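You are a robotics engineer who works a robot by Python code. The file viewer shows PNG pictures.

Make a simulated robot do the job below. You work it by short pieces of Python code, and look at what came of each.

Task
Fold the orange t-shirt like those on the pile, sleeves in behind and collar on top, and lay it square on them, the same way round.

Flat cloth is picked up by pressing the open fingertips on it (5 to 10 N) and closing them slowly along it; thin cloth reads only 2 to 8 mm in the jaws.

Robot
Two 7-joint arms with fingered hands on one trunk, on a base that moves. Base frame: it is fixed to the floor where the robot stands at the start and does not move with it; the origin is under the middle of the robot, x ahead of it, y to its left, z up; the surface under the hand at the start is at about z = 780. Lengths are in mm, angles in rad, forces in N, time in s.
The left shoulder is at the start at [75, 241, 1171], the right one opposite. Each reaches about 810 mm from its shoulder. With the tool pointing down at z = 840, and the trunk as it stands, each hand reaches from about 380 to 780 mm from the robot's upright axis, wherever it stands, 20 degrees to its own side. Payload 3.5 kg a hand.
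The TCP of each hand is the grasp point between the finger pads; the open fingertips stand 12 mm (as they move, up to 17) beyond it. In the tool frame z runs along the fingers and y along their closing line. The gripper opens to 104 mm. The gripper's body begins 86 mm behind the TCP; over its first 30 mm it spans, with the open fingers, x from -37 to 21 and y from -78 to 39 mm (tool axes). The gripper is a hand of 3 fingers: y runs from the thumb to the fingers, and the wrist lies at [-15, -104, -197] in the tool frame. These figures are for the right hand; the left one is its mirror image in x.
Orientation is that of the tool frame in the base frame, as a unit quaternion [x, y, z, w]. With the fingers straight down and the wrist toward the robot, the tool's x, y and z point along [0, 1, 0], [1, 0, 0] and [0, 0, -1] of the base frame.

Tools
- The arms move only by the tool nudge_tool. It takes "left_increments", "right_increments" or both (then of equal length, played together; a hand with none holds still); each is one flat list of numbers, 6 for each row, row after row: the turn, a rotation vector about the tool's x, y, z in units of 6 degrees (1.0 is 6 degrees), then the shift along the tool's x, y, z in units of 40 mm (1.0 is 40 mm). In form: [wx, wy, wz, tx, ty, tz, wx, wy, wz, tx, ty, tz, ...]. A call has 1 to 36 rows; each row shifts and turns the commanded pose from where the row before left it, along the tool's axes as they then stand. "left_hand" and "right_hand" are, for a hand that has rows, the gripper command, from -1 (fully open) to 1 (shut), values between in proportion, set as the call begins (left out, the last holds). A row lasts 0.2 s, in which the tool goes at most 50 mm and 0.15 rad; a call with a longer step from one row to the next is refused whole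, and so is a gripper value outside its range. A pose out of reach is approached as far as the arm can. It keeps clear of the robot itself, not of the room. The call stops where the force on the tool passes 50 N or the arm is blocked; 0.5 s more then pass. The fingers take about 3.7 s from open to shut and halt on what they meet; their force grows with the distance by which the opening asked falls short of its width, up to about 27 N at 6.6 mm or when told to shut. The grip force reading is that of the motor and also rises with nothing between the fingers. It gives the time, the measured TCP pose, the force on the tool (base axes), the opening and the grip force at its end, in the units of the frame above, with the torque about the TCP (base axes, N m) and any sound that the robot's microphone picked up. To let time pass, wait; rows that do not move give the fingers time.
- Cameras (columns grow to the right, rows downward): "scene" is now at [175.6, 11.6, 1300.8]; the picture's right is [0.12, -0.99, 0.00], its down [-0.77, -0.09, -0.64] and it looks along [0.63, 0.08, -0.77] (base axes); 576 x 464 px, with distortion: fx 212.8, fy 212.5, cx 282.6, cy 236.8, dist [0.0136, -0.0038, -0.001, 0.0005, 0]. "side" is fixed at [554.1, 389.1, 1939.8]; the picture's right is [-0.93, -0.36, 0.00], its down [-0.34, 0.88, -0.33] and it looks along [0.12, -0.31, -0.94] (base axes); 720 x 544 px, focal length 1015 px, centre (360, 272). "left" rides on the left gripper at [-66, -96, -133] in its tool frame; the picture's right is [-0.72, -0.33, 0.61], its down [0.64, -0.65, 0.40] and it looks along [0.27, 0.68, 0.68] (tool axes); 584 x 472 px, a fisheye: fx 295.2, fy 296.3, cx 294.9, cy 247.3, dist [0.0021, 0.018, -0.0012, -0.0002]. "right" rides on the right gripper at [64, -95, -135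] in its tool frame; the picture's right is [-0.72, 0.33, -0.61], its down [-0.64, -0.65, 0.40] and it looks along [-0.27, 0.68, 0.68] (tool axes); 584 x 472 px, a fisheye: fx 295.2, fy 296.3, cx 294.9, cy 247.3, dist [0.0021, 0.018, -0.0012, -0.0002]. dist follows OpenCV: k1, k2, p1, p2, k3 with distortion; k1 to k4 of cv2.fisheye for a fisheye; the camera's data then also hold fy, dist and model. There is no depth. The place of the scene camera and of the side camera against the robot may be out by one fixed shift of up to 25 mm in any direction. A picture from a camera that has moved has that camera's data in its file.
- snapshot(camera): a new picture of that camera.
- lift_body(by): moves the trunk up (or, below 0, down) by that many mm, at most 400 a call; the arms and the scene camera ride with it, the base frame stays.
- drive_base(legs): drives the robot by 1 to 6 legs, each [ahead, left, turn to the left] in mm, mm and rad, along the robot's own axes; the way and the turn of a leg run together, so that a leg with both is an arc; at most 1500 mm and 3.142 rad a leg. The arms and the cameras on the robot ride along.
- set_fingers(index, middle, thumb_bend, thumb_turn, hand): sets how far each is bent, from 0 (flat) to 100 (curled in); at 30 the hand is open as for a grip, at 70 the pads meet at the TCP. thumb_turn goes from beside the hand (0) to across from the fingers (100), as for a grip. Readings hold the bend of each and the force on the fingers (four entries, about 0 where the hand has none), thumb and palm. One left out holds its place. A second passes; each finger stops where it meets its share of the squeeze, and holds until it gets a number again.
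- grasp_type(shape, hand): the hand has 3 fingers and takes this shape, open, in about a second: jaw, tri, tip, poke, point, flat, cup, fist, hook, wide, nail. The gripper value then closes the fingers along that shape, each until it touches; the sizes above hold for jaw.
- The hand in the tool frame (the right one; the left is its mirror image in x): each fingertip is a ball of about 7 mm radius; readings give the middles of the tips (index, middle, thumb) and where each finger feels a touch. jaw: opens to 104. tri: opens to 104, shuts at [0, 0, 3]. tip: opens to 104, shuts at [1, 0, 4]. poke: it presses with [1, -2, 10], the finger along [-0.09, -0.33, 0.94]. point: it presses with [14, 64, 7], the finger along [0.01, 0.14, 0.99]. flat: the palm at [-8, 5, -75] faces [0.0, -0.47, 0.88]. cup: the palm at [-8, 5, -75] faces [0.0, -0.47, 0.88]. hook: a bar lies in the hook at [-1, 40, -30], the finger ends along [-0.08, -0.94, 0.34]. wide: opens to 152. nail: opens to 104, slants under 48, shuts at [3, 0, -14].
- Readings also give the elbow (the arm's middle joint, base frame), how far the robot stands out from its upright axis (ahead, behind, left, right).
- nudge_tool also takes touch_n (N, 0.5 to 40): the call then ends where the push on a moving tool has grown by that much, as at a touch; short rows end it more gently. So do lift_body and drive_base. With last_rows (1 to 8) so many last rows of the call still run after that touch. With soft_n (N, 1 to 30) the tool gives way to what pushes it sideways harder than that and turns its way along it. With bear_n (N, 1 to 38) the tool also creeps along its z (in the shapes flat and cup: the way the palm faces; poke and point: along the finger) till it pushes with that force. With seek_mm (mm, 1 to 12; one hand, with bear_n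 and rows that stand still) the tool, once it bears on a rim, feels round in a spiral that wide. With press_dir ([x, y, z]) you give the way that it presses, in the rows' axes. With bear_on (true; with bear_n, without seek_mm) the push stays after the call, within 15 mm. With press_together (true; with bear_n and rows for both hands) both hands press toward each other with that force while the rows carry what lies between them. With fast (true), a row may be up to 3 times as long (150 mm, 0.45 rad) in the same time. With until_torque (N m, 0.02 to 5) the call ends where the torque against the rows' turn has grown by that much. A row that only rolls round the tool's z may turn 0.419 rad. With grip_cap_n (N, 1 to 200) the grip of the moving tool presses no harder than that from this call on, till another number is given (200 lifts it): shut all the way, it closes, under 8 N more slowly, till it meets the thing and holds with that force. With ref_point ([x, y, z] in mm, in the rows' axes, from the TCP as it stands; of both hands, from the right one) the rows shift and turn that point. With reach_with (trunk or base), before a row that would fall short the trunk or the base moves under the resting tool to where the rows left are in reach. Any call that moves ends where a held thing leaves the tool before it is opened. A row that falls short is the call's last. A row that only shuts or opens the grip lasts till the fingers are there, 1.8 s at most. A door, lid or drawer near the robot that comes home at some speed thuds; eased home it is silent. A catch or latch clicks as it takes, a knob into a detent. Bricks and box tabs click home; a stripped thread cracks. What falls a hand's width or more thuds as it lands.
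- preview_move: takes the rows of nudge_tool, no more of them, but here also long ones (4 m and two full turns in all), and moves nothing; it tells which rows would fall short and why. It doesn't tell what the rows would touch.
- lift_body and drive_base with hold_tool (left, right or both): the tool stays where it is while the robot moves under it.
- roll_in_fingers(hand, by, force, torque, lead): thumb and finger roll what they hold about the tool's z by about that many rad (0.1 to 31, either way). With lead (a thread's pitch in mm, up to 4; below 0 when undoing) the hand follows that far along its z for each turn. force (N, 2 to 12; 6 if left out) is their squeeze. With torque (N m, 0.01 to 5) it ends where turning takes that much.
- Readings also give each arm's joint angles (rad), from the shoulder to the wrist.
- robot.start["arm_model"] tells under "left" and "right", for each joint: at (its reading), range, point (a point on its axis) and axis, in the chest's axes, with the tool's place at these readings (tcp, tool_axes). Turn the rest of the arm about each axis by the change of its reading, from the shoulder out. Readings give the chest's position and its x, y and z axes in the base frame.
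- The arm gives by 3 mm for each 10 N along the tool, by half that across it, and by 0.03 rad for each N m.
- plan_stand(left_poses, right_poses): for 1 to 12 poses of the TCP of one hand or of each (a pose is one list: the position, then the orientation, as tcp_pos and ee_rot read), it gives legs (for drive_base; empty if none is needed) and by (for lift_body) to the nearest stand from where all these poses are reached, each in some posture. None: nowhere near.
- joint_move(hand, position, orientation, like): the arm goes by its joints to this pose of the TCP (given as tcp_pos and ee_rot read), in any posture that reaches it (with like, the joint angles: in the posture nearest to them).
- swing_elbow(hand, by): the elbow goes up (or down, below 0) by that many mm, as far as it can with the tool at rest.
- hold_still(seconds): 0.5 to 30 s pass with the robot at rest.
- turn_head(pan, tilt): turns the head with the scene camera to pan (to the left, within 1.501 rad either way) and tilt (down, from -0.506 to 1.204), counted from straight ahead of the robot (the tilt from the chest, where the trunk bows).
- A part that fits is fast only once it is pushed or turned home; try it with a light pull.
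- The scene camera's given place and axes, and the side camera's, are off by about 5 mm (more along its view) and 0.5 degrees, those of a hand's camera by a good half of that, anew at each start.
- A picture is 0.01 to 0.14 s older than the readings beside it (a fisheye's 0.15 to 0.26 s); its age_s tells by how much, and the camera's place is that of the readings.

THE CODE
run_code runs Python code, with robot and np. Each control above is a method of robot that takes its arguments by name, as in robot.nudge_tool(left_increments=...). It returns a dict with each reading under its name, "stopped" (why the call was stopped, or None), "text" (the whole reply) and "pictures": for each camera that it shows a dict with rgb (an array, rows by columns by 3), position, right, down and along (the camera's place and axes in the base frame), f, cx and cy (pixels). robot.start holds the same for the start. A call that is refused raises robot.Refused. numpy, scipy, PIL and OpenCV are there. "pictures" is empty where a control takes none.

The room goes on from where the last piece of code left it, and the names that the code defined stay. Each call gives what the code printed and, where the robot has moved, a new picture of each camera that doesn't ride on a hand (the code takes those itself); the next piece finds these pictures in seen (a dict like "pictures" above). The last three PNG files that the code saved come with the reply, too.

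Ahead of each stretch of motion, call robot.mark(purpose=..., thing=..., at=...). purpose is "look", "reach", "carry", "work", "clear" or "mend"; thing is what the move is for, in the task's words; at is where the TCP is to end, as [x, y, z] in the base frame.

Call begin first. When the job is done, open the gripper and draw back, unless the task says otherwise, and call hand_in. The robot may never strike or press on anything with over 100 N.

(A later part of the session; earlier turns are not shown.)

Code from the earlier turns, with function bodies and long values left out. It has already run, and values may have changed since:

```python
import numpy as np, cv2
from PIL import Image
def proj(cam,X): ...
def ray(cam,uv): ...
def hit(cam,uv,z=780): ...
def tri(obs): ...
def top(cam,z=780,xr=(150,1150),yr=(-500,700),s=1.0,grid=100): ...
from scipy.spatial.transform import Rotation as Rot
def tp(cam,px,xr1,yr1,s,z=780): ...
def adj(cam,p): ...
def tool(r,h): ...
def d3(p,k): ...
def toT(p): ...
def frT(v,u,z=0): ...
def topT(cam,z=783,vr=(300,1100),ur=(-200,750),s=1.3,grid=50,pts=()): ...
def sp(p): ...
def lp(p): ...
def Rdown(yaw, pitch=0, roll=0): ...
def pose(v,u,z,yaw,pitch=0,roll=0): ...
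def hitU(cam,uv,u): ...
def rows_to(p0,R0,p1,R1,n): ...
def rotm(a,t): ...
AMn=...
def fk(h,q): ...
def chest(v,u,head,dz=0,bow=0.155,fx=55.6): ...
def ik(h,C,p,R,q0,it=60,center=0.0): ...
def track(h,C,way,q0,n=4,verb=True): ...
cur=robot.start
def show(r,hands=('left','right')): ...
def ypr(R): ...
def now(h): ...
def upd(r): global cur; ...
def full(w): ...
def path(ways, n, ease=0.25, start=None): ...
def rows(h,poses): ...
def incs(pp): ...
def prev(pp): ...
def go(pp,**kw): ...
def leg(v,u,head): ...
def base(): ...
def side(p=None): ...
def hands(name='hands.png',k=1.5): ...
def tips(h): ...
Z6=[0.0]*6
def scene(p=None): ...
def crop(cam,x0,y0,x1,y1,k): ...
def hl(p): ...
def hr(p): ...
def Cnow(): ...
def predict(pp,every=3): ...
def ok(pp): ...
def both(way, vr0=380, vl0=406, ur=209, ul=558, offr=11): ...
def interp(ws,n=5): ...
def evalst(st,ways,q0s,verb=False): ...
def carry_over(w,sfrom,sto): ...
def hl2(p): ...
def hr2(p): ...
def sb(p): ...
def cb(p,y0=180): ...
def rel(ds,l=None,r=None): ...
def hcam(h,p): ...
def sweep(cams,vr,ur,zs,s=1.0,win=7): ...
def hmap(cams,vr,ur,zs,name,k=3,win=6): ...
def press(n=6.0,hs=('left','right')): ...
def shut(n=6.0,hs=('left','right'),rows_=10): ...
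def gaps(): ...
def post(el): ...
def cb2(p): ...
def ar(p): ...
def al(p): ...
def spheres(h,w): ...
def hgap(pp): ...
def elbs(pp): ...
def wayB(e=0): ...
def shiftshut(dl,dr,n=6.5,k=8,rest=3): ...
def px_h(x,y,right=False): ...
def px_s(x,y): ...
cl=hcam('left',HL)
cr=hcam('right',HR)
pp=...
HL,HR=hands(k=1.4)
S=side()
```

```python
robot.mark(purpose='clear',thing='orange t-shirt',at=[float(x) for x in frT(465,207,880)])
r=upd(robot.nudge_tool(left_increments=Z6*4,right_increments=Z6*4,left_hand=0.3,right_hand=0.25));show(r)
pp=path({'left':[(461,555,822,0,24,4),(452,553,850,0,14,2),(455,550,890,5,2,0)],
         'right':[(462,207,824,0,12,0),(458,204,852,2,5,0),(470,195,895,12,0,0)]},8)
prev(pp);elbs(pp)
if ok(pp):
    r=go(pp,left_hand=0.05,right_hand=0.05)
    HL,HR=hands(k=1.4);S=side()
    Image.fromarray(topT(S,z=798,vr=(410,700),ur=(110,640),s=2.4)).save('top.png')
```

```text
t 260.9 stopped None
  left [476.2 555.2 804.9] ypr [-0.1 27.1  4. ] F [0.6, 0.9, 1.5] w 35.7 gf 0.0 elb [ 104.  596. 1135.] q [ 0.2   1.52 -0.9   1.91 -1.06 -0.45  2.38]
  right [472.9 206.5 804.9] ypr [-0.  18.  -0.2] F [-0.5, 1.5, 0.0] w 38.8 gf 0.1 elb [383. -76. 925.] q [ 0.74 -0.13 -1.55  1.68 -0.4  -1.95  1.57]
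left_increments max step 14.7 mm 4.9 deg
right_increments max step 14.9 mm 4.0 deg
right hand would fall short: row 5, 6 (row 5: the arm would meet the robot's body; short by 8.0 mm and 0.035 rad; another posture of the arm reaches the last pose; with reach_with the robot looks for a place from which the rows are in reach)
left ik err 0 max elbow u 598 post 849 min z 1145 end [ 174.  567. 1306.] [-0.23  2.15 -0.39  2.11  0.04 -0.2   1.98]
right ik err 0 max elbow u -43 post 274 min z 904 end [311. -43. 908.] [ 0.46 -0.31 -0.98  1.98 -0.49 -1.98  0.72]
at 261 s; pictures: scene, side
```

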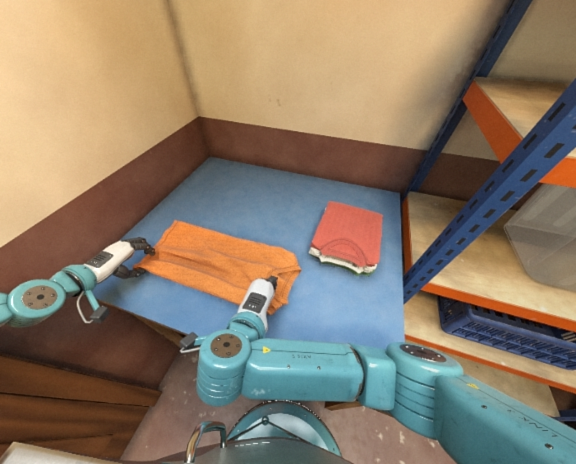

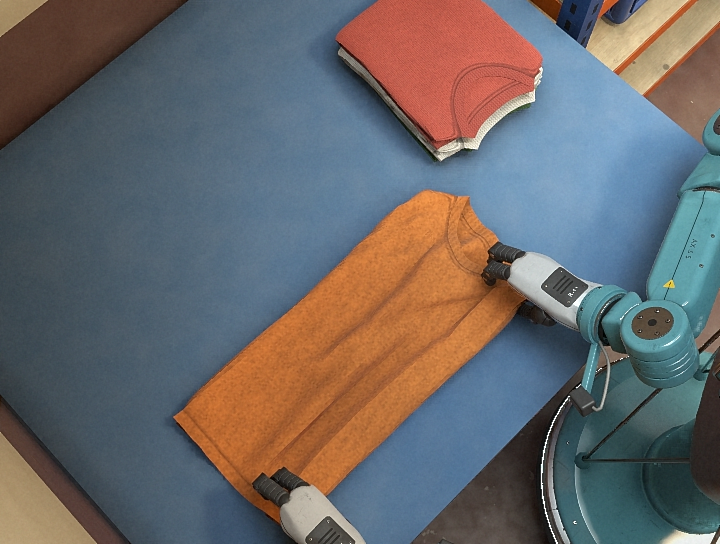

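```python
HL,HR=hands(k=1.4);S=side()
Image.fromarray(topT(S,z=798,vr=(410,700),ur=(110,640),s=2.4)).save('top.png')
for R_ in ([(468,206,824,4,12,0),(475,203,852,14,6,0),(510,200,895,35,0,0)],[(470,206,824,8,12,0),(482,203,852,20,6,0),(530,205,895,45,0,0)]):
    pp=path({'left':[(461,555,822,0,24,4),(452,553,850,0,14,2),(455,550,890,5,2,0)],'right':R_},9)
    prev(pp);elbs(pp)
```

```text
left_increments max step 14.9 mm 5.3 deg
right_increments max step 14.4 mm 5.7 deg
every row is in reach
left ik err 0 max elbow u 598 post 848 min z 1145 end [ 174.  567. 1307.] [-0.23  2.15 -0.39  2.11  0.03 -0.2   1.99]
right ik err 0 max elbow u -78 post 195 min z 925 end [ 456. -123.  969.] [ 0.96  0.06 -1.16  1.97  0.31 -1.75  0.93]
left_increments max step 15.1 mm 5.7 deg
right_increments max step 17.1 mm 6.7 deg
every row is in reach
left ik err 0 max elbow u 598 post 849 min z 1143 end [ 174.  567. 1307.] [-0.23  2.15 -0.39  2.11  0.03 -0.2   1.99]
right ik err 0 max elbow u -80 post 178 min z 925 end [ 473. -138.  986.] [ 1.03  0.12 -1.15  1.91  0.46 -1.58  0.78]
at 261 s; pictures: scene, side, hands.png, top.png
```

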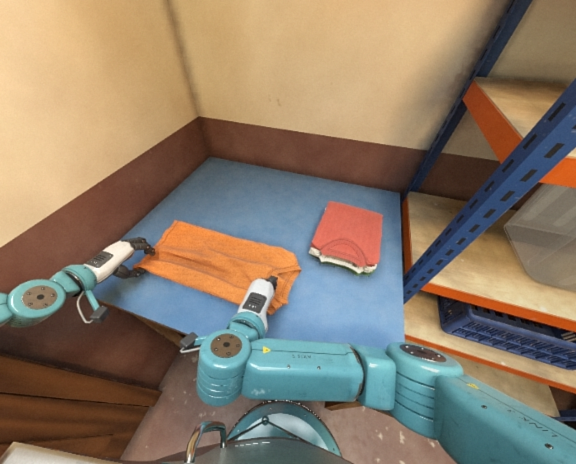

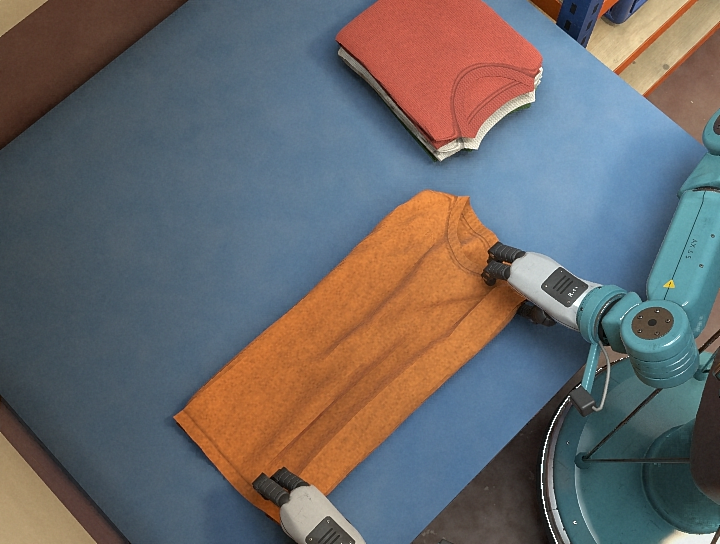

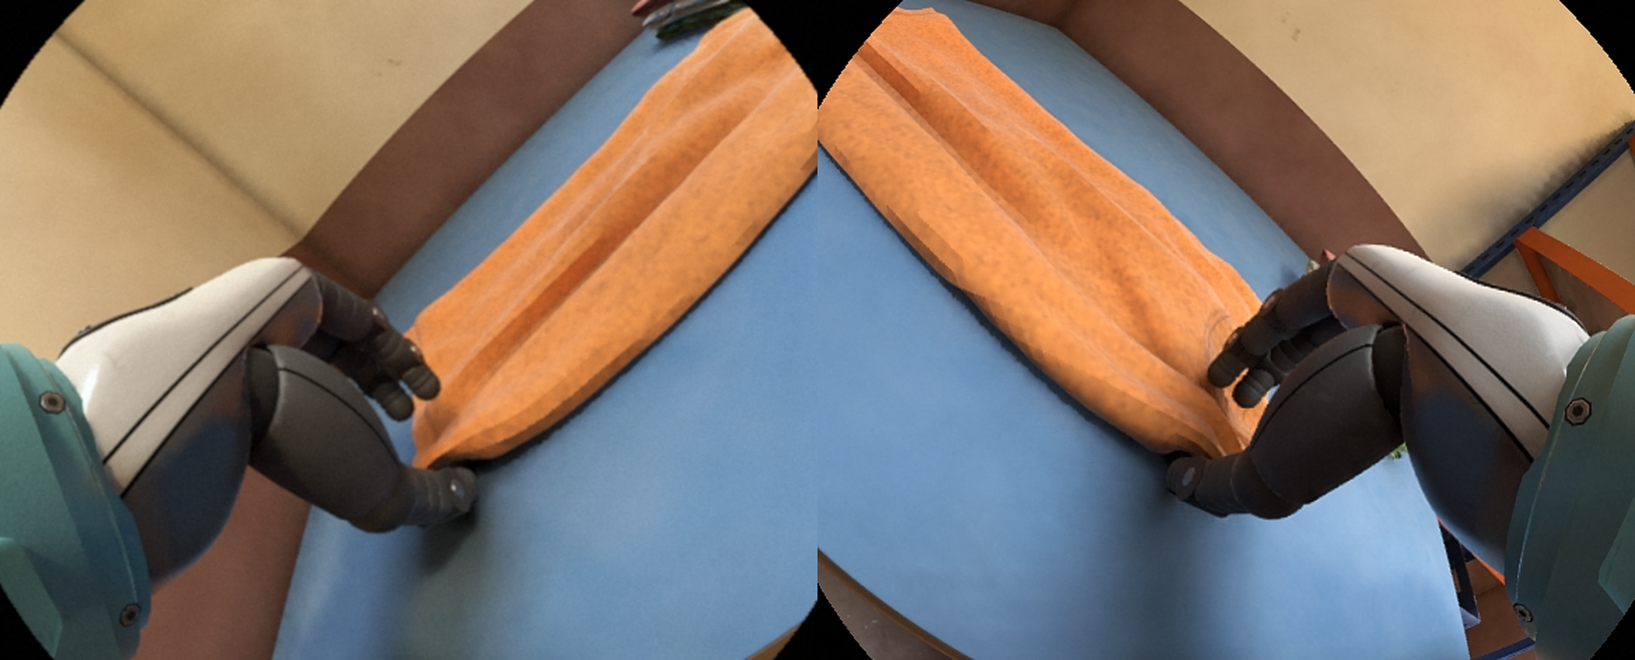

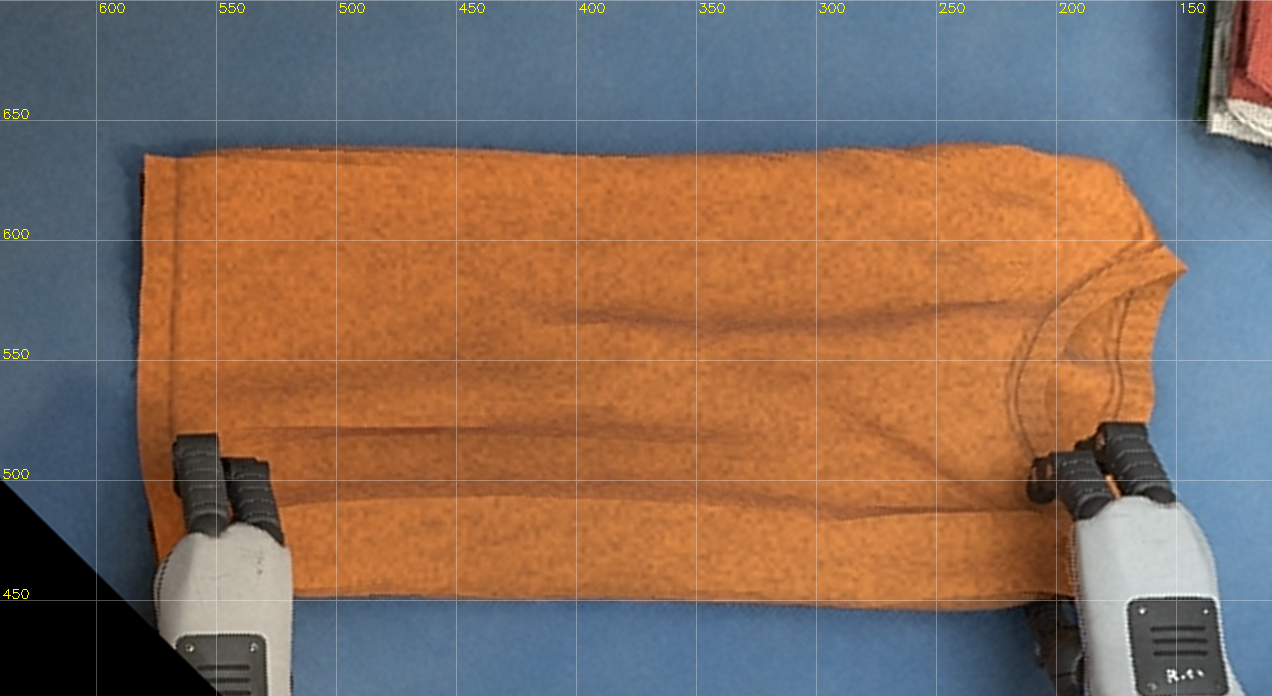

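```python
pp=path({'left':[(467,555,816,0,25,4),(462,552,850,4,14,2),(465,540,895,20,2,0)],
         'right':[(466,206,816,2,15,0),(472,203,852,14,6,0),(515,200,895,38,0,0)]},10)
prev(pp);elbs(pp)
if ok(pp):
    r=go(pp)
    HL,HR=hands(k=1.4);S=side()
    Image.fromarray(topT(S,z=798,vr=(410,700),ur=(110,640),s=2.4)).save('top.png')
```

```text
left_increments max step 12.7 mm 4.6 deg
right_increments max step 14.1 mm 5.4 deg
every row is in reach
left ik err 0 max elbow u 598 post 865 min z 1146 end [ 163.  579. 1281.] [-0.23  2.04 -0.23  2.2   0.53 -0.55  1.67]
right ik err 0 max elbow u -78 post 191 min z 925 end [ 460. -128.  971.] [ 0.97  0.08 -1.15  1.96  0.34 -1.71  0.88]
t 263.4 stopped None
  left [464.9 540.7 895.2] ypr [20.3  2.2  0. ] F [0.1, 0.2, -0.5] w 35.4 gf 0.0 elb [ 142.  589. 1256.] q [-0.15  1.93 -0.24  2.2   0.63 -0.62  1.49]
  right [515.1 200.5 895.1] ypr [38.1  0.2  0.1] F [-0.7, 0.7, 0.3] w 38.8 gf 0.0 elb [ 477. -134.  990.] q [ 1.06  0.12 -1.23  1.97  0.42 -1.67  0.98]
at 263 s; pictures: scene, side, hands.png, top.png
```

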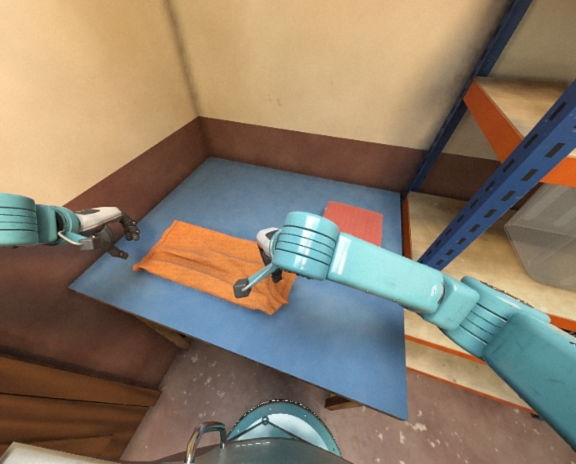

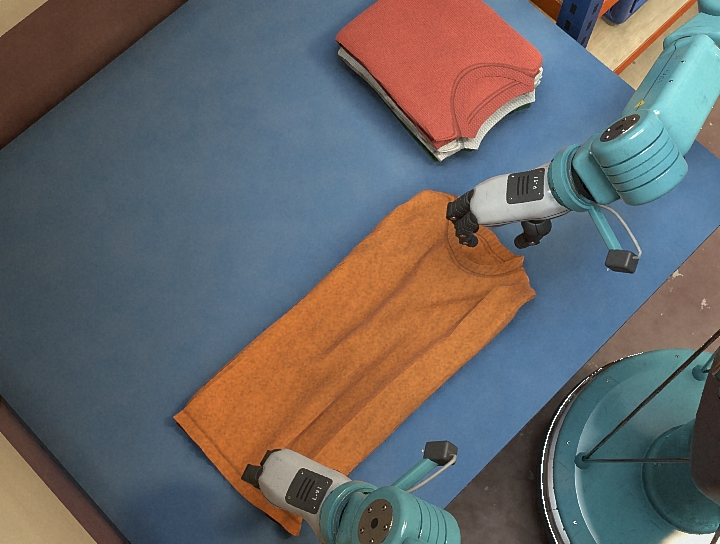

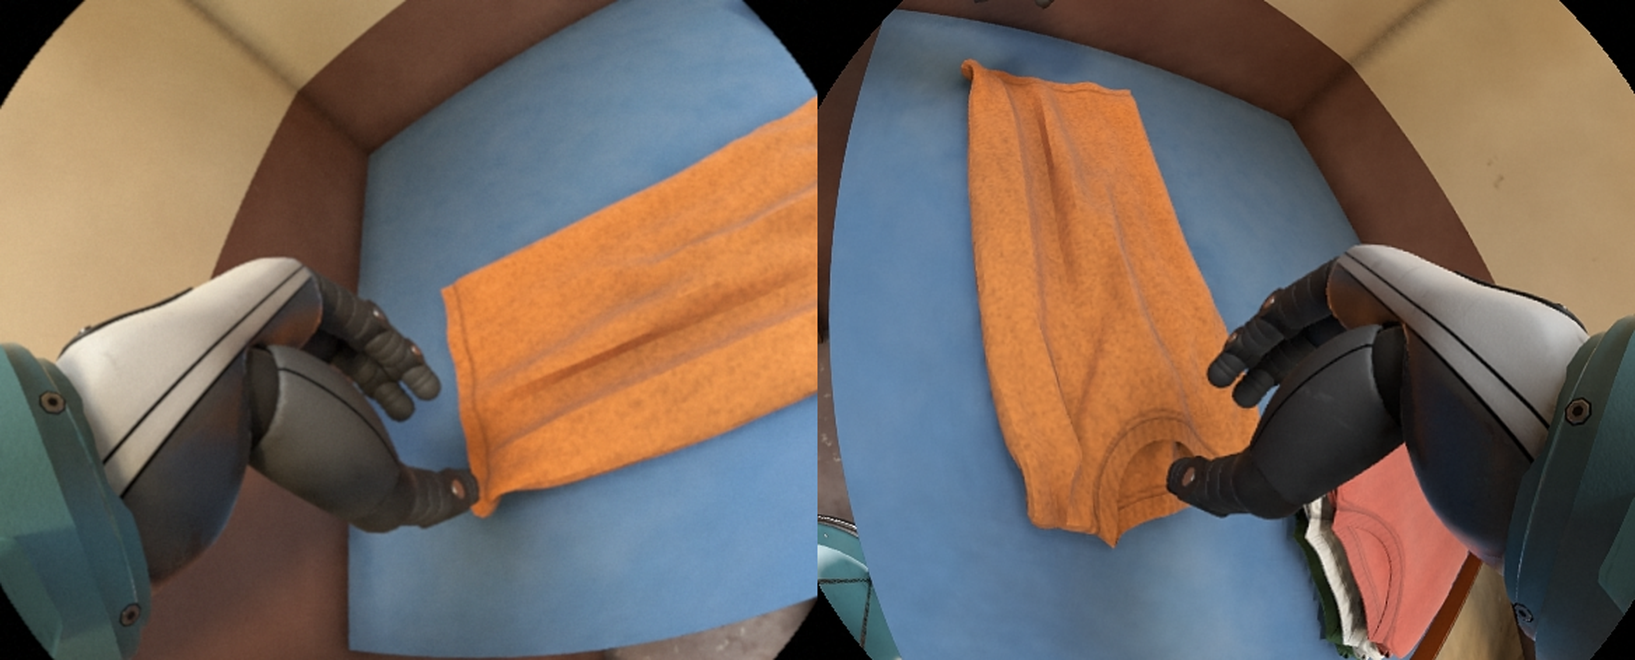

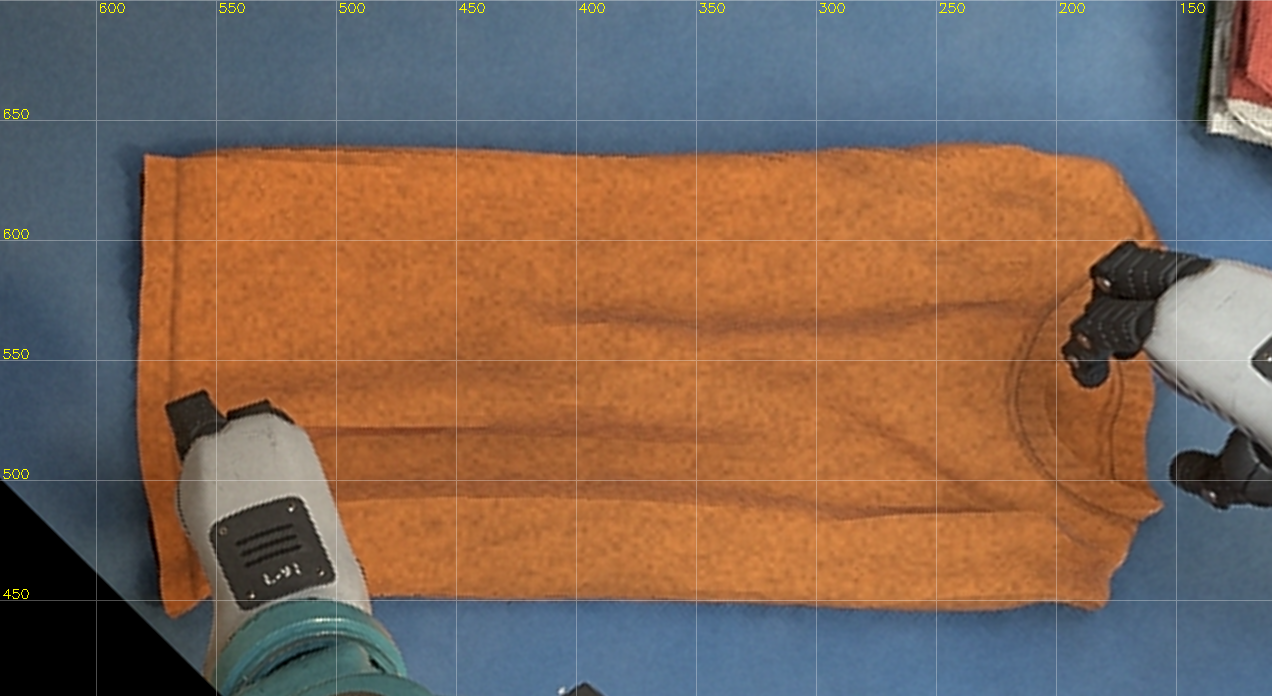

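```python
for yl,yr in [(78,103),(75,100),(72,98),(80,100),(70,95),(75,105)]:
    print(yl,yr,hgap({'left':[full((468,375,796,yl,0,0))],'right':[full((613,375,796,yr,0,0))]}).round(1))
q0={h:cur[h+'_joint angles'] for h in ('left','right')}
def summ(st,ways,q0):
    res=evalst(st,ways,q0);s=''
    for h,(worst,marg,ah,info) in res.items():
        s+=' | %s err %.0f marg %.2f ah %.0f maxu %.0f post %.0f'%(h[0],worst,marg,ah,max(toT(p[3])[1] for _,_,p in info),min(post(p[3]) for _,_,p in info))
    print(st,s);return res
for st in [(117,47,30),(117,47,38),(117,47,45),(130,80,40),(110,90,42),(140,110,40)]:
    b=tuple(base())
    W={'left':[carry_over(now('left'),b,st),full((468,375,880,75,0,0)),full((468,375,796,75,0,0)),full((468,375,1060,75,0,0))],
       'right':[carry_over(now('right'),b,st),full((613,375,880,100,0,0)),full((613,375,796,100,0,0)),full((613,375,1060,100,0,0))]}
    res=summ(st,W,q0)
```

```text
78 103 11.3
75 100 11.5
72 98 14.2
80 100 1.2
70 95 13.3
75 105 21.5
(117, 47, 30)  | l err 123 marg 0.03 ah 323 maxu 586 post 815 | r err 0 marg 0.34 ah 333 maxu 26 post 147
(117, 47, 38)  | l err 163 marg 0.03 ah 323 maxu 575 post 862 | r err 0 marg 0.34 ah 333 maxu 48 post 146
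(117, 47, 45)  | l err 200 marg 0.03 ah 323 maxu 561 post 897 | r err 0 marg 0.34 ah 333 maxu 97 post 140
(130, 80, 40)  | l err 183 marg 0.03 ah 323 maxu 604 post 890 | r err 0 marg 0.34 ah 333 maxu 95 post 139
(110, 90, 42)  | l err 215 marg 0.03 ah 323 maxu 611 post 920 | r err 0 marg 0.34 ah 333 maxu 119 post 144
(140, 110, 40)  | l err 194 marg 0.03 ah 322 maxu 635 post 908 | r err 0 marg 0.34 ah 333 maxu 125 post 135
at 263 s; pictures: none, as the robot has not moved
```

```python
print(AMn['left']['rng'].round(2).tolist())
st=(117,47,38);b=tuple(base())
W={'left':[carry_over(now('left'),b,st),full((468,375,880,75,0,0)),full((468,375,796,75,0,0)),full((468,375,1060,75,0,0))]}
for q_ in (q0['left'],[1.1,1.66,-1.3,2.04,1.24,-0.61,0.35],[1.6,0.8,-1.9,2.2,0.74,-1.2,1.5]):
    res=evalst(st,W,{'left':q_});print(res['left'][:3])
    for w,q,p in res['left'][3]: print('  ',w.round(0),q.round(2),toT(p[3]).round(0),toT(p[5]).round(0))
```

```text
[[-1.15, 2.97], [-0.4, 2.57], [-2.57, 2.57], [0.03, 2.51], [-2.86, 2.86], [-2.01, 2.01], [-3.0, 3.0]]
(np.float64(162.94925820571268), np.float64(0.029999999999999805), np.float64(323.2500484844738))
   [204. 644. 895.  47.   2.   0.] [-0.13  1.93 -0.26  2.2   0.62 -0.62  1.49] [-104.  541. 1257.] [ 117.  572. 1088.]
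   [292. 555. 890.  56.   1.   0.] [-0.85  2.2   0.53  2.33  0.65 -1.1   2.01] [  19.  575. 1252.] [ 219.  472. 1085.]
   [380. 465. 885.  66.   1.   0.] [-1.12  2.54  0.93  2.22  0.9  -1.39  2.25] [ 135.  560. 1230.] [ 308.  390. 1091.]
   [468. 375. 880.  75.   0.   0.] [-1.12  2.54  1.07  2.19  1.04 -1.34  2.31] [ 136.  559. 1234.] [ 324.  383. 1124.]
   [468. 375. 852.  75.   0.   0.] [-1.12  2.54  1.    2.19  0.99 -1.27  2.34] [ 136.  560. 1232.] [ 319.  390. 1106.]
   [468. 375. 824.  75.   0.   0.] [-1.12  2.54  0.93  2.19  0.95 -1.21  2.36] [ 135.  560. 1230.] [ 314.  397. 1090.]
   [468. 375. 796.  75.   0.   0.] [-1.12  2.54  0.87  2.18  0.9  -1.15  2.39] [ 134.  561. 1229.] [ 308.  404. 1075.]
   [468. 375. 884.  75.   0.   0.] [-1.12  2.54  1.08  2.19  1.04 -1.35  2.3 ] [ 136.  559. 1234.] [ 325.  382. 1127.]
   [468. 375. 972.  75.   0.   0.] [-1.12  2.54  1.32  2.18  1.18 -1.55  2.2 ] [ 137.  557. 1241.] [ 336.  367. 1189.]
   [ 468.  375. 1060.   75.    0.    0.] [-0.87  2.54  1.32  2.06  1.48 -1.64  2.28] [ 117.  541. 1302.] [ 346.  382. 1276.]
(np.float64(0.22386845139824355), np.float64(0.0321127865960098), np.float64(323.13010743874344))
   [204. 644. 895.  47.   2.   0.] [ 1.13  1.63 -1.31  2.2   0.78 -0.86  1.08] [-147.  530. 1171.] [ 117.  572. 1088.]
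   [292. 555. 890.  56.   1.   0.] [ 1.17  1.19 -1.29  2.33  0.59 -1.46  1.49] [ -43.  570. 1105.] [ 219.  472. 1085.]
   [380. 465. 885.  66.   1.   0.] [ 1.2   0.66 -1.33  2.18  0.53 -1.91  1.76] [ 106.  549. 1049.] [ 322.  374. 1081.]
   [468. 375. 880.  75.   0.   0.] [ 1.45  0.19 -1.59  1.79  0.76 -1.94  2.14] [ 239.  485. 1089.] [ 426.  278. 1077.]
   [468. 375. 852.  75.   0.   0.] [ 1.41  0.19 -1.63  1.75  0.72 -1.89  2.16] [ 236.  482. 1076.] [ 426.  278. 1049.]
   [468. 375. 824.  75.   0.   0.] [ 1.37  0.18 -1.67  1.71  0.67 -1.84  2.17] [ 234.  477. 1063.] [ 426.  278. 1021.]
   [468. 375. 796.  75.   0.   0.] [ 1.33  0.17 -1.71  1.65  0.63 -1.79  2.18] [ 232.  472. 1050.] [426. 278. 993.]
   [468. 375. 884.  75.   0.   0.] [ 1.46  0.19 -1.59  1.79  0.77 -1.95  2.14] [ 239.  486. 1091.] [ 426.  278. 1081.]
   [468. 375. 972.  75.   0.   0.] [ 1.73  0.2  -1.58  1.84  1.05 -1.97  2.18] [ 247.  493. 1171.] [ 426.  278. 1169.]
   [ 468.  375. 1060.   75.    0.    0.] [ 1.97  0.19 -1.54  1.79  1.29 -1.98  2.13] [ 240.  487. 1245.] [ 426.  278. 1257.]
(np.float64(0.1929195052392694), np.float64(0.03114597071112213), np.float64(323.1562441926662))
   [204. 644. 895.  47.   2.   0.] [ 1.78  1.63 -1.93  2.2   0.78 -0.89  1.04] [-150.  528. 1161.] [ 117.  572. 1088.]
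   [292. 555. 890.  56.   1.   0.] [ 1.74  1.18 -1.94  2.33  0.63 -1.33  1.69] [ -27.  581. 1163.] [ 219.  472. 1085.]
   [380. 465. 885.  66.   1.   0.] [ 1.67  0.65 -1.84  2.18  0.78 -1.67  2.08] [ 131.  567. 1149.] [ 322.  374. 1081.]
   [468. 375. 880.  75.   0.   0.] [ 1.6   0.18 -1.75  1.79  0.91 -1.83  2.25] [ 248.  488. 1128.] [ 426.  278. 1077.]
   [468. 375. 852.  75.   0.   0.] [ 1.55  0.17 -1.79  1.75  0.86 -1.78  2.27] [ 248.  484. 1113.] [ 426.  278. 1049.]
   [468. 375. 824.  75.   0.   0.] [ 1.51  0.16 -1.83  1.71  0.82 -1.74  2.28] [ 248.  479. 1098.] [ 426.  278. 1021.]
   [468. 375. 796.  75.   0.   0.] [ 1.46  0.14 -1.87  1.65  0.77 -1.69  2.29] [ 247.  473. 1084.] [426. 278. 993.]
   [468. 375. 884.  75.   0.   0.] [ 1.61  0.18 -1.74  1.79  0.92 -1.83  2.25] [ 248.  488. 1130.] [ 426.  278. 1081.]
   [468. 375. 972.  75.   0.   0.] [ 1.75  0.2  -1.6   1.84  1.07 -1.95  2.19] [ 247.  493. 1177.] [ 426.  278. 1169.]
   [ 468.  375. 1060.   75.    0.    0.] [ 1.97  0.19 -1.54  1.79  1.29 -1.98  2.13] [ 240.  487. 1245.] [ 426.  278. 1257.]
at 263 s; pictures: none, as the robot has not moved
```

```python
qg={'left':[1.9,0.3,-1.8,2.0,1.1,-1.7,2.2],'right':q0['right']}
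for st in [(117,47,11),(117,47,20),(117,47,28),(117,47,36),(80,47,20),(80,30,25)]:
    W={'left':[full((468,375,880,75,0,0)),full((468,375,796,75,0,0)),full((468,375,1060,75,0,0))],
       'right':[full((613,375,880,100,0,0)),full((613,375,796,100,0,0)),full((613,375,1060,100,0,0))]}
    res=summ(st,W,qg)
    for k in (0,3,6): w,q,p=res['left'][3][k];print('     ',q.round(2),toT(p[3]).round(0),'| r',res['right'][3][k][1].round(2),toT(res['right'][3][k][2][3]).round(0))
```

```text
(117, 47, 11)  | l err 0 marg 0.03 ah 348 maxu 535 post 715 | r err 49 marg 0.03 ah 520 maxu 11 post 227
      [ 1.77  0.76 -1.99  2.27  1.04 -1.83  2.67] [ 341.  528. 1169.] | r [ 1.52 -0.37 -1.57  0.52  1.87 -0.9  -0.82] [ 471.   10. 1117.]
      [ 1.59  0.69 -2.09  2.12  0.85 -1.71  2.72] [ 352.  514. 1124.] | r [ 1.36 -0.37 -1.57  0.48  1.79 -0.78 -0.92] [ 459.    7. 1073.]
      [ 2.25  0.8  -1.81  2.28  1.55 -1.97  2.47] [ 306.  530. 1280.] | r [ 1.9  -0.37 -1.57  0.53  2.1  -1.11 -0.71] [ 473.   10. 1217.]
(117, 47, 20)  | l err 0 marg 0.03 ah 370 maxu 524 post 719 | r err 12 marg 0.03 ah 562 maxu 63 post 215
      [ 1.76  0.55 -1.95  2.12  1.05 -1.8   2.57] [ 315.  518. 1169.] | r [ 1.42 -0.29 -1.11  0.48  1.41 -1.07 -0.81] [ 489.   44. 1099.]
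      [ 1.6   0.49 -2.06  1.98  0.88 -1.68  2.62] [ 323.  504. 1121.] | r [ 1.38 -0.37 -1.54  0.22  1.92 -0.86 -1.06] [ 463.   62. 1079.]
      [ 2.13  0.6  -1.7   2.13  1.48 -1.98  2.38] [ 286.  520. 1271.] | r [ 1.87 -0.25 -1.47  0.51  1.98 -1.2  -0.67] [ 499.   40. 1215.]
(117, 47, 28)  | l err 0 marg 0.05 ah 382 maxu 510 post 720 | r err 0 marg 0.36 ah 574 maxu 30 post 178
      [ 1.75  0.37 -1.92  1.97  1.05 -1.76  2.47] [ 289.  504. 1169.] | r [ 1.34  0.05 -1.14  0.95  1.33 -1.08 -0.53] [ 543.   15. 1069.]
      [ 1.59  0.31 -2.03  1.84  0.89 -1.64  2.52] [ 296.  491. 1120.] | r [ 1.24 -0.04 -1.15  0.72  1.35 -0.94 -0.73] [ 518.   30. 1040.]
      [ 2.07  0.42 -1.65  1.98  1.41 -1.95  2.28] [ 265.  507. 1267.] | r [ 1.66  0.03 -1.04  0.95  1.44 -1.35 -0.4 ] [ 556.   27. 1164.]
(117, 47, 36)  | l err 0 marg 0.10 ah 386 maxu 492 post 719 | r err 0 marg 0.62 ah 562 maxu 22 post 156
      [ 1.74  0.19 -1.9   1.82  1.04 -1.71  2.37] [ 263.  487. 1167.] | r [ 1.28  0.3  -1.11  1.22  1.29 -1.09 -0.37] [ 578.    4. 1056.]
      [ 1.59  0.14 -2.02  1.69  0.9  -1.6   2.41] [ 269.  473. 1117.] | r [ 1.17  0.25 -1.14  1.05  1.27 -0.94 -0.52] [ 558.   11. 1023.]
      [ 2.05  0.24 -1.63  1.83  1.37 -1.91  2.18] [ 241.  488. 1265.] | r [ 1.59  0.28 -1.01  1.23  1.42 -1.38 -0.25] [ 594.   22. 1147.]
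(80, 47, 20)  | l err 0 marg 0.04 ah 404 maxu 511 post 718 | r err 53 marg 0.03 ah 578 maxu 65 post 289
      [ 1.76  0.49 -1.93  1.96  1.06 -1.75  2.48] [ 291.  505. 1170.] | r [ 1.52 -0.37 -1.05  0.06  1.52 -1.06 -1.1 ] [ 441.   63. 1129.]
      [ 1.6   0.43 -2.03  1.83  0.91 -1.64  2.53] [ 298.  491. 1122.] | r [ 1.36 -0.37 -1.16  0.06  1.61 -0.93 -1.19] [ 429.   61. 1084.]
      [ 2.09  0.53 -1.69  1.97  1.41 -1.97  2.29] [ 267.  508. 1264.] | r [ 1.86 -0.37 -1.09  0.06  1.66 -1.31 -0.93] [ 439.   63. 1221.]
(80, 30, 25)  | l err 0 marg 0.09 ah 419 maxu 494 post 717 | r err 34 marg 0.03 ah 583 maxu 76 post 267
      [ 1.76  0.41 -1.92  1.87  1.04 -1.7   2.39] [ 267.  488. 1170.] | r [ 1.53 -0.36 -1.01  0.06  1.49 -1.05 -1.08] [ 441.   76. 1133.]
      [ 1.6   0.35 -2.02  1.74  0.9  -1.59  2.44] [ 274.  474. 1122.] | r [ 1.37 -0.36 -1.11  0.06  1.58 -0.92 -1.17] [ 432.   71. 1087.]
      [ 2.08  0.46 -1.69  1.88  1.37 -1.91  2.19] [ 243.  490. 1265.] | r [ 1.86 -0.35 -1.04  0.08  1.59 -1.31 -0.9 ] [ 441.   74. 1222.]
at 263 s; pictures: none, as the robot has not moved
```

```python
def pair(cv,cu,z,rot,pl=0,pr=0,sep=145,yl=75,yr=100,rl=0,rr=0):
    # rot: turn of the pair from the pinch (deg); centre (cv,cu)
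    a=np.radians(rot);d=np.array([np.cos(a),np.sin(a)])*sep/2
    return np.array([cv-d[0],cu-d[1],z,yl+rot,pl,rl]),np.array([cv+d[0],cu+d[1],z,yr+rot,pr,rr])
def armclr(pts):
    P=[toT(pts[i]) for i in (1,3,5)];m=1e9
    for a,b in ((P[0],P[1]),(P[1],P[2])):
        for t in np.linspace(0,1,15):
            x=a+(b-a)*t;m=min(m,np.hypot(max(651-x[0],0),max(x[1]+135,0)))
    return m
qA={'left':[2.05,0.24,-1.63,1.83,1.37,-1.91,2.18],'right':[1.59,0.28,-1.01,1.23,1.42,-1.38,-0.25]}
A=(117,47,35)
for st in [(180,228,-11),(180,200,-8),(180,180,-5),(180,160,0),(180,250,-15),(180,200,0),(170,200,-5)]:
    l1,r1=pair(540.5,375,1085,0)
    seq=[(carry_over(l1,A,st),carry_over(r1,A,st)),pair(625,51,1085,-92.5),pair(620,52,1046,-92.5),pair(725,46,950,-92.5,-6,-6),pair(828,41,860,-92.5,-12,-12)]
    W={'left':[s[0] for s in seq],'right':[s[1] for s in seq]}
    res=summ(st,W,qA);print('      arm clr',[int(armclr(p)) for _,_,p in res['right'][3][::3]],'end q',res['left'][3][-1][1].round(2),res['right'][3][-1][1].round(2),toT(res['right'][3][-1][2][3]).round(0))
```

```text
(180, 228, -11)  | l err 0 marg 0.07 ah 353 maxu 445 post 476 | r err 0 marg 0.32 ah 382 maxu -101 post 158
      arm clr [89, 155, 160, 71, 60] end q [ 1.57 -0.1  -1.68  0.56  1.3  -1.03  0.65] [ 1.44  0.16 -1.19  0.67  1.08 -1.11  0.15] [ 491. -101. 1095.]
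(180, 200, -8)  | l err 0 marg 0.07 ah 349 maxu 446 post 471 | r err 0 marg 0.26 ah 367 maxu -136 post 140
      arm clr [77, 154, 159, 67, 43] end q [ 1.57 -0.1  -1.67  0.58  1.31 -1.03  0.61] [ 1.41  0.25 -1.21  0.84  1.04 -1.14  0.29] [ 499. -137. 1088.]
(180, 180, -5)  | l err 0 marg 0.07 ah 348 maxu 447 post 458 | r err 0 marg 0.22 ah 354 maxu -138 post 123
      arm clr [71, 150, 156, 62, 30] end q [ 1.57 -0.15 -1.66  0.51  1.33 -1.02  0.53] [ 1.39  0.33 -1.22  0.96  1.01 -1.17  0.39] [ 508. -162. 1083.]
(180, 160, 0)  | l err 5 marg 0.05 ah 348 maxu 450 post 424 | r err 0 marg 0.14 ah 335 maxu -126 post 97
      arm clr [71, 145, 151, 57, 14] end q [ 1.55 -0.35 -1.61  0.2   1.39 -0.98  0.3 ] [ 1.36  0.46 -1.21  1.13  0.99 -1.21  0.51] [ 522. -191. 1079.]
(180, 250, -15)  | l err 0 marg 0.07 ah 357 maxu 443 post 489 | r err 3 marg 0.16 ah 401 maxu -29 post 183
      arm clr [93, 155, 160, 75, 80] end q [ 1.58 -0.03 -1.69  0.65  1.28 -1.05  0.74] [ 1.52 -0.08 -1.14  0.2   1.16 -1.01 -0.15] [ 488.  -29. 1121.]
(180, 200, 0)  | l err 79 marg 0.03 ah 348 maxu 490 post 458 | r err 0 marg 0.13 ah 335 maxu -86 post 108
      arm clr [100, 152, 157, 62, 24] end q [ 1.53 -0.37 -1.69  0.09  1.45 -0.97  0.31] [ 1.34  0.54 -1.17  1.14  1.01 -1.2   0.43] [ 512. -172. 1078.]
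(170, 200, -5)  | l err 14 marg 0.07 ah 359 maxu 458 post 457 | r err 0 marg 0.25 ah 366 maxu -118 post 134
      arm clr [93, 154, 159, 66, 42] end q [ 1.57 -0.25 -1.72  0.36  1.42 -0.99  0.47] [ 1.4   0.32 -1.19  0.87  1.04 -1.15  0.3 ] [ 500. -140. 1087.]
at 263 s; pictures: none, as the robot has not moved
```

```python
print(hgap({'left':[full((468,375,796,75,0,0))],'right':[full((618,375,796,96,0,0))]}))
ppR=path({'right':[(560,260,898,60,0,0),(596,335,895,84,0,0)]},10)
prev(ppR);elbs(ppR)
q=np.array(cur['right_joint angles'])
for a in ppR['right']: q,e,er,pts=ik('right',Cnow(),frT(*a[:3]),Rdown(*a[3:]),q)
for hd in (11,20,28,35):
    q,e,er,pts=ik('right',chest(117,47,hd),frT(596,335,895),Rdown(84),q);print(hd,round(e),q.round(2),toT(pts[3]).round(0),int(armclr(pts)))
tgt=full((440,440,905,52,0,0))
qL,e,er,pts=ik('left',Cnow(),frT(*tgt[:3]),Rdown(*tgt[3:]),[1.7,0.9,-1.9,2.3,0.9,-1.5,2.1],it=200);print(qL.round(2),e,toT(pts[3]).round(0))
print(hgap({'left':[tgt],'right':[ppR['right'][-1]]}))
qs=np.array(cur['left_joint angles']);cp,cR=Cnow()
for t in np.linspace(0,1,9):
    tc,Rr,pts,axs=fk('left',qs+(qL-qs)*t);print(toT(cp+cR@tc).round(0),np.round(ypr(cR@Rr)),toT(cp+cR@pts[3]).round(0),toT(cp+cR@pts[5]).round(0))
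q=qL
for hd in (11,20,28,35):
    q,e,er,pts=ik('left',chest(117,47,hd),frT(*tgt[:3]),Rdown(*tgt[3:]),q);print(hd,round(e),q.round(2),toT(pts[3]).round(0))
```

```text
9.07468166850412
right_increments max step 19.6 mm 5.6 deg
every row is in reach
right ik err 0 max elbow u -23 post 160 min z 993 end [ 480.  -23. 1072.] [ 1.33 -0.25 -1.14  0.89  1.11 -1.08 -0.29]
11 0 [ 1.33 -0.26 -1.14  0.88  1.11 -1.08 -0.29] [ 480.  -23. 1073.] 204
20 0 [ 1.29  0.01 -1.14  1.2   1.05 -1.12 -0.09] [ 524.  -37. 1053.] 160
28 0 [ 1.24  0.23 -1.11  1.42  1.01 -1.16  0.04] [ 557.  -43. 1043.] 131
35 0 [ 1.19  0.42 -1.07  1.59  0.99 -1.18  0.14] [ 581.  -44. 1038.] 114
[ 1.82  1.23 -1.99  2.48  0.75 -1.63  2.04] 1.3052493513405434 [ 214.  593. 1171.]
71.84415060319357
[465. 540. 895.] [20.  2. -0.] [ 143.  589. 1256.] [ 354.  516. 1088.]
[444. 553. 891.] [31.  1. -3.] [ 115.  593. 1236.] [ 338.  518. 1084.]
[430. 547. 881.] [40. -1. -6.] [  99.  595. 1210.] [ 330.  509. 1077.]
[426. 527. 870.] [46. -4. -8.] [  98.  598. 1183.] [ 331.  492. 1070.]
[428. 499. 864.] [ 49.  -7. -10.] [ 109.  599. 1159.] [ 339.  469. 1067.]
[433. 470. 864.] [ 51.  -8. -10.] [ 130.  600. 1144.] [ 349.  442. 1070.]
[438. 447. 871.] [51. -8. -8.] [ 158.  599. 1140.] [ 358.  414. 1078.]
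[441. 436. 884.] [52. -6. -4.] [ 188.  597. 1149.] [ 364.  388. 1089.]
[441. 440. 905.] [52. -0.  0.] [ 214.  593. 1171.] [ 366.  367. 1102.]
11 2 [ 1.83  1.23 -2.    2.48  0.75 -1.63  2.04] [ 215.  592. 1172.]
20 0 [ 1.82  0.98 -1.96  2.36  0.79 -1.58  2.03] [ 205.  585. 1179.]
28 0 [ 1.81  0.76 -1.93  2.22  0.83 -1.54  1.98] [ 191.  573. 1181.]
35 0 [ 1.8   0.59 -1.89  2.1   0.85 -1.49  1.92] [ 175.  559. 1181.]
at 263 s; pictures: scene, side
```

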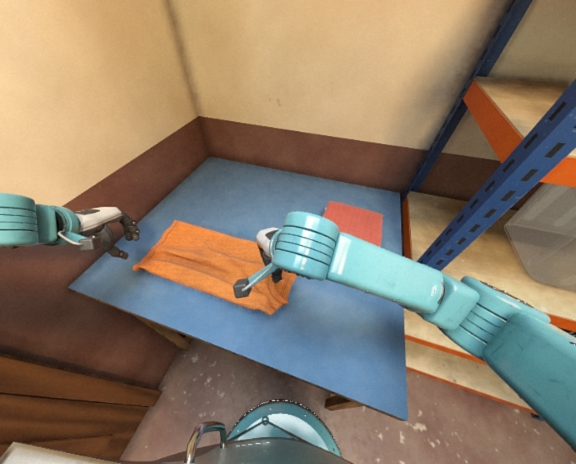

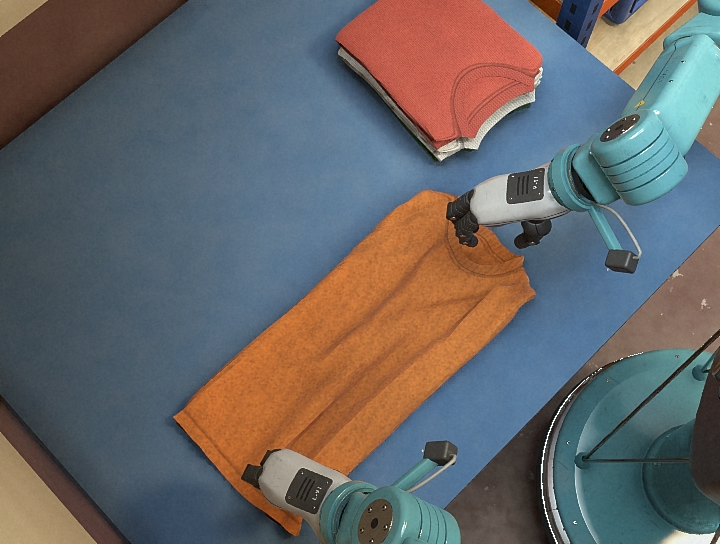

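```python
robot.mark(purpose='reach',thing='orange t-shirt',at=[float(x) for x in frT(618,375,796)])
r=go(ppR,right_hand=0.04)
tgt=full((462,445,905,48,0,0))
qL,e,er,pts=ik('left',Cnow(),frT(*tgt[:3]),Rdown(*tgt[3:]),[1.7,0.9,-1.9,2.3,0.9,-1.5,2.1],it=200);print(qL.round(2),e,hgap({'left':[tgt],'right':[now('right')]}))
r=upd(robot.joint_move(hand='left',position=[float(x) for x in frT(*tgt[:3])],orientation=[float(x) for x in Rot.from_matrix(Rdown(*tgt[3:])).as_quat()],like=[float(x) for x in qL]));show(r)
r=upd(robot.drive_base(legs=[leg(117,50,35)],hold_tool='both'));show(r);print(base())
HL,HR=hands(k=1.4)
```

```text
t 265.8 stopped None
  left [465.  540.8 894.9] ypr [20.1  2.4  0. ] F [-0.2, 0.1, -0.1] w 35.4 gf 0.2 elb [ 142.  589. 1256.] q [-0.16  1.92 -0.23  2.2   0.62 -0.62  1.49]
  right [596.5 334.9 894.3] ypr [83.9 -0.1 -0. ] F [-0.5, 0.7, -0.1] w 49.3 gf 0.0 elb [ 490.  -27. 1094.] q [ 1.43 -0.22 -1.35  0.88  1.31 -0.97 -0.24]
[ 1.82  1.22 -1.97  2.42  0.74 -1.55  1.94] 0.0031753343547662838 66.66580665140819
t 269.6 stopped None
  left [461.8 445.4 904.9] ypr [48.2  0.1  0.1] F [-0.3, 0.2, -0.5] w 35.4 gf 0.1 elb [ 213.  593. 1163.] q [ 1.73  1.23 -1.88  2.42  0.73 -1.58  1.91]
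  right [596.1 334.9 894.3] ypr [83.8  0.  -0.1] F [-0.6, 0.4, 0.0] w 49.3 gf 0.1 elb [ 491.  -28. 1094.] q [ 1.43 -0.22 -1.35  0.89  1.31 -0.97 -0.24]
t 273.6 stopped None
  left [463.3 444.  905.2] ypr [48.   0.   0.2] F [-0.4, 0.6, -0.1] w 35.4 gf 0.0 elb [ 178.  559. 1161.] q [ 1.71  0.57 -1.79  2.    0.82 -1.48  1.77]
  right [596.4 333.  894.5] ypr [84.  -0.1  0.2] F [-0.9, 0.3, 0.7] w 49.3 gf 0.1 elb [ 597.  -51. 1077.] q [ 1.36  0.5  -1.31  1.6   1.12 -1.02  0.22]
[116.7  47.6  34.7]
at 274 s; pictures: scene, side, hands.png
```

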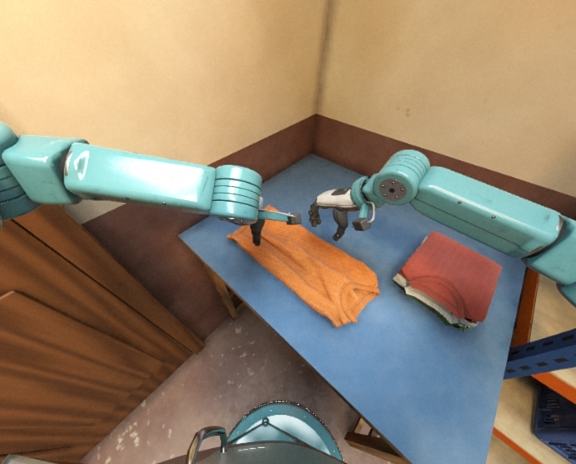

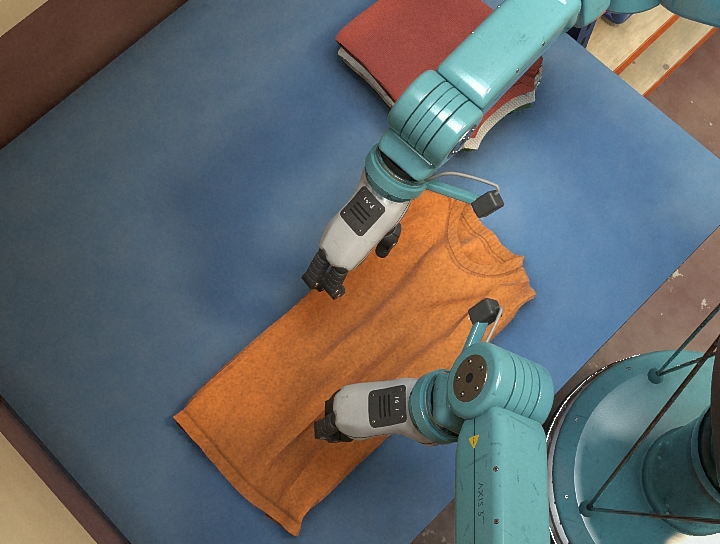

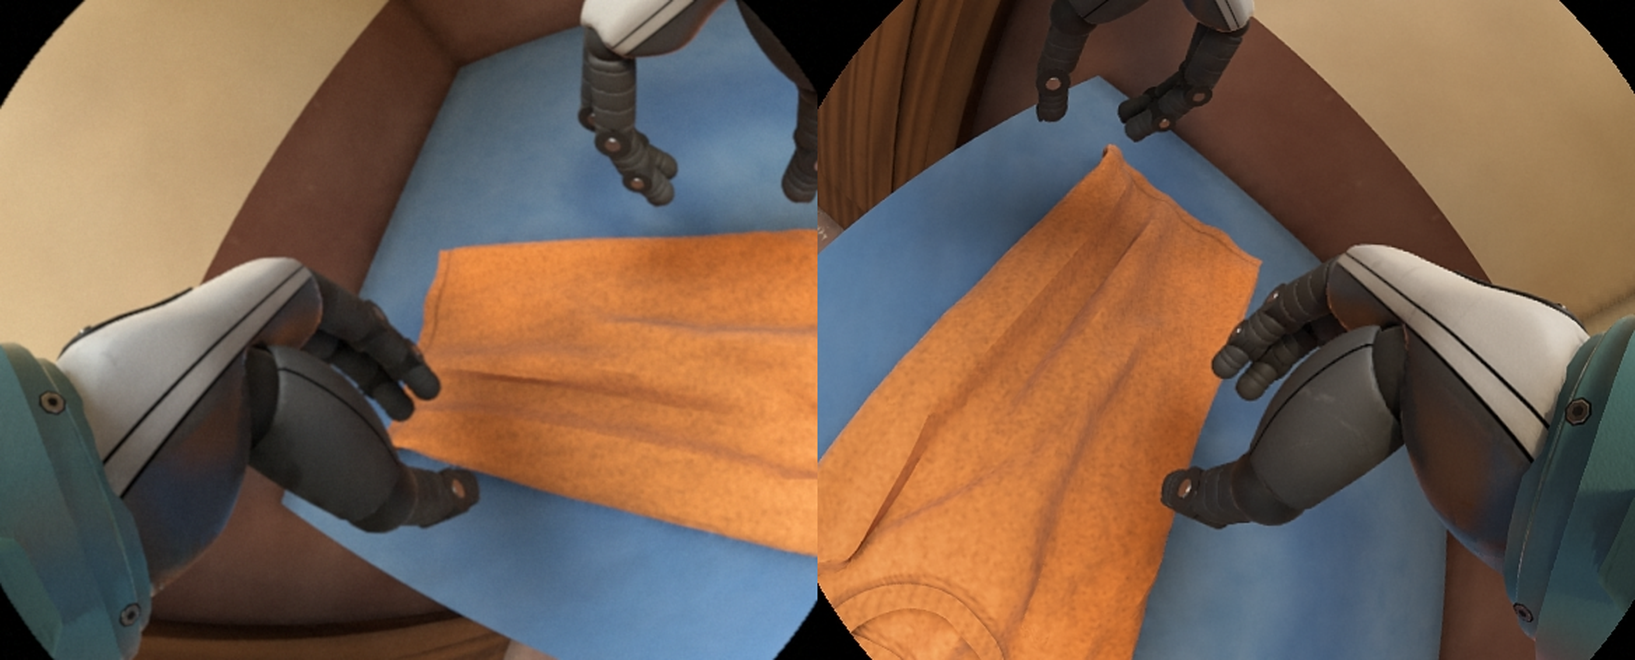

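```python
pp=path({'left':[(465,400,875,66,0,0),(468,375,826,74,0,0)],'right':[(612,365,872,93,0,0),(618,375,826,96,0,0)]},9)
prev(pp);elbs(pp);print(hgap(pp))
r=go(pp,left_hand=0.02,right_hand=0.02)
HL,HR=hands(k=1.4);cl=hcam('left',HL);cr=hcam('right',HR)
T_=[t for h in ('left','right') for t in tips(h)];print(np.round(T_))
a=topT(cl,z=798,vr=(420,670),ur=(280,520),s=3.2,grid=20,pts=T_)
b=topT(cr,z=798,vr=(420,670),ur=(280,520),s=3.2,grid=20,pts=T_)
Image.fromarray(np.hstack([a,b])).save('top.png')
```

```text
left_increments max step 17.4 mm 4.5 deg
right_increments max step 15.2 mm 2.3 deg
every row is in reach
left ik err 0 max elbow u 556 post 739 min z 1096 end [ 255.  489. 1096.] [ 1.5   0.22 -1.81  1.76  0.8  -1.77  2.29]
right ik err 0 max elbow u 4 post 102 min z 1053 end [ 572.    4. 1053.] [ 1.29  0.29 -1.31  1.12  1.35 -0.89 -0.35]
11.222722489755611
t 275.8 stopped None
  left [467.7 374.9 826. ] ypr [73.9 -0.1  0.1] F [-0.1, 0.4, 0.2] w 50.7 gf 0.1 elb [ 253.  489. 1094.] q [ 1.49  0.22 -1.8   1.77  0.8  -1.77  2.28]
  right [618.1 375.  826.1] ypr [96.  -0.   0.1] F [-0.5, -0.2, 0.7] w 50.3 gf 0.0 elb [ 571.    4. 1051.] q [ 1.29  0.29 -1.29  1.12  1.34 -0.9  -0.36]
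[[482. 405. 822.]
 [466. 409. 822.]
 [458. 342. 823.]
 [609. 407. 822.]
 [625. 410. 823.]
 [621. 342. 823.]]
at 276 s; pictures: scene, side, hands.png, top.png
```

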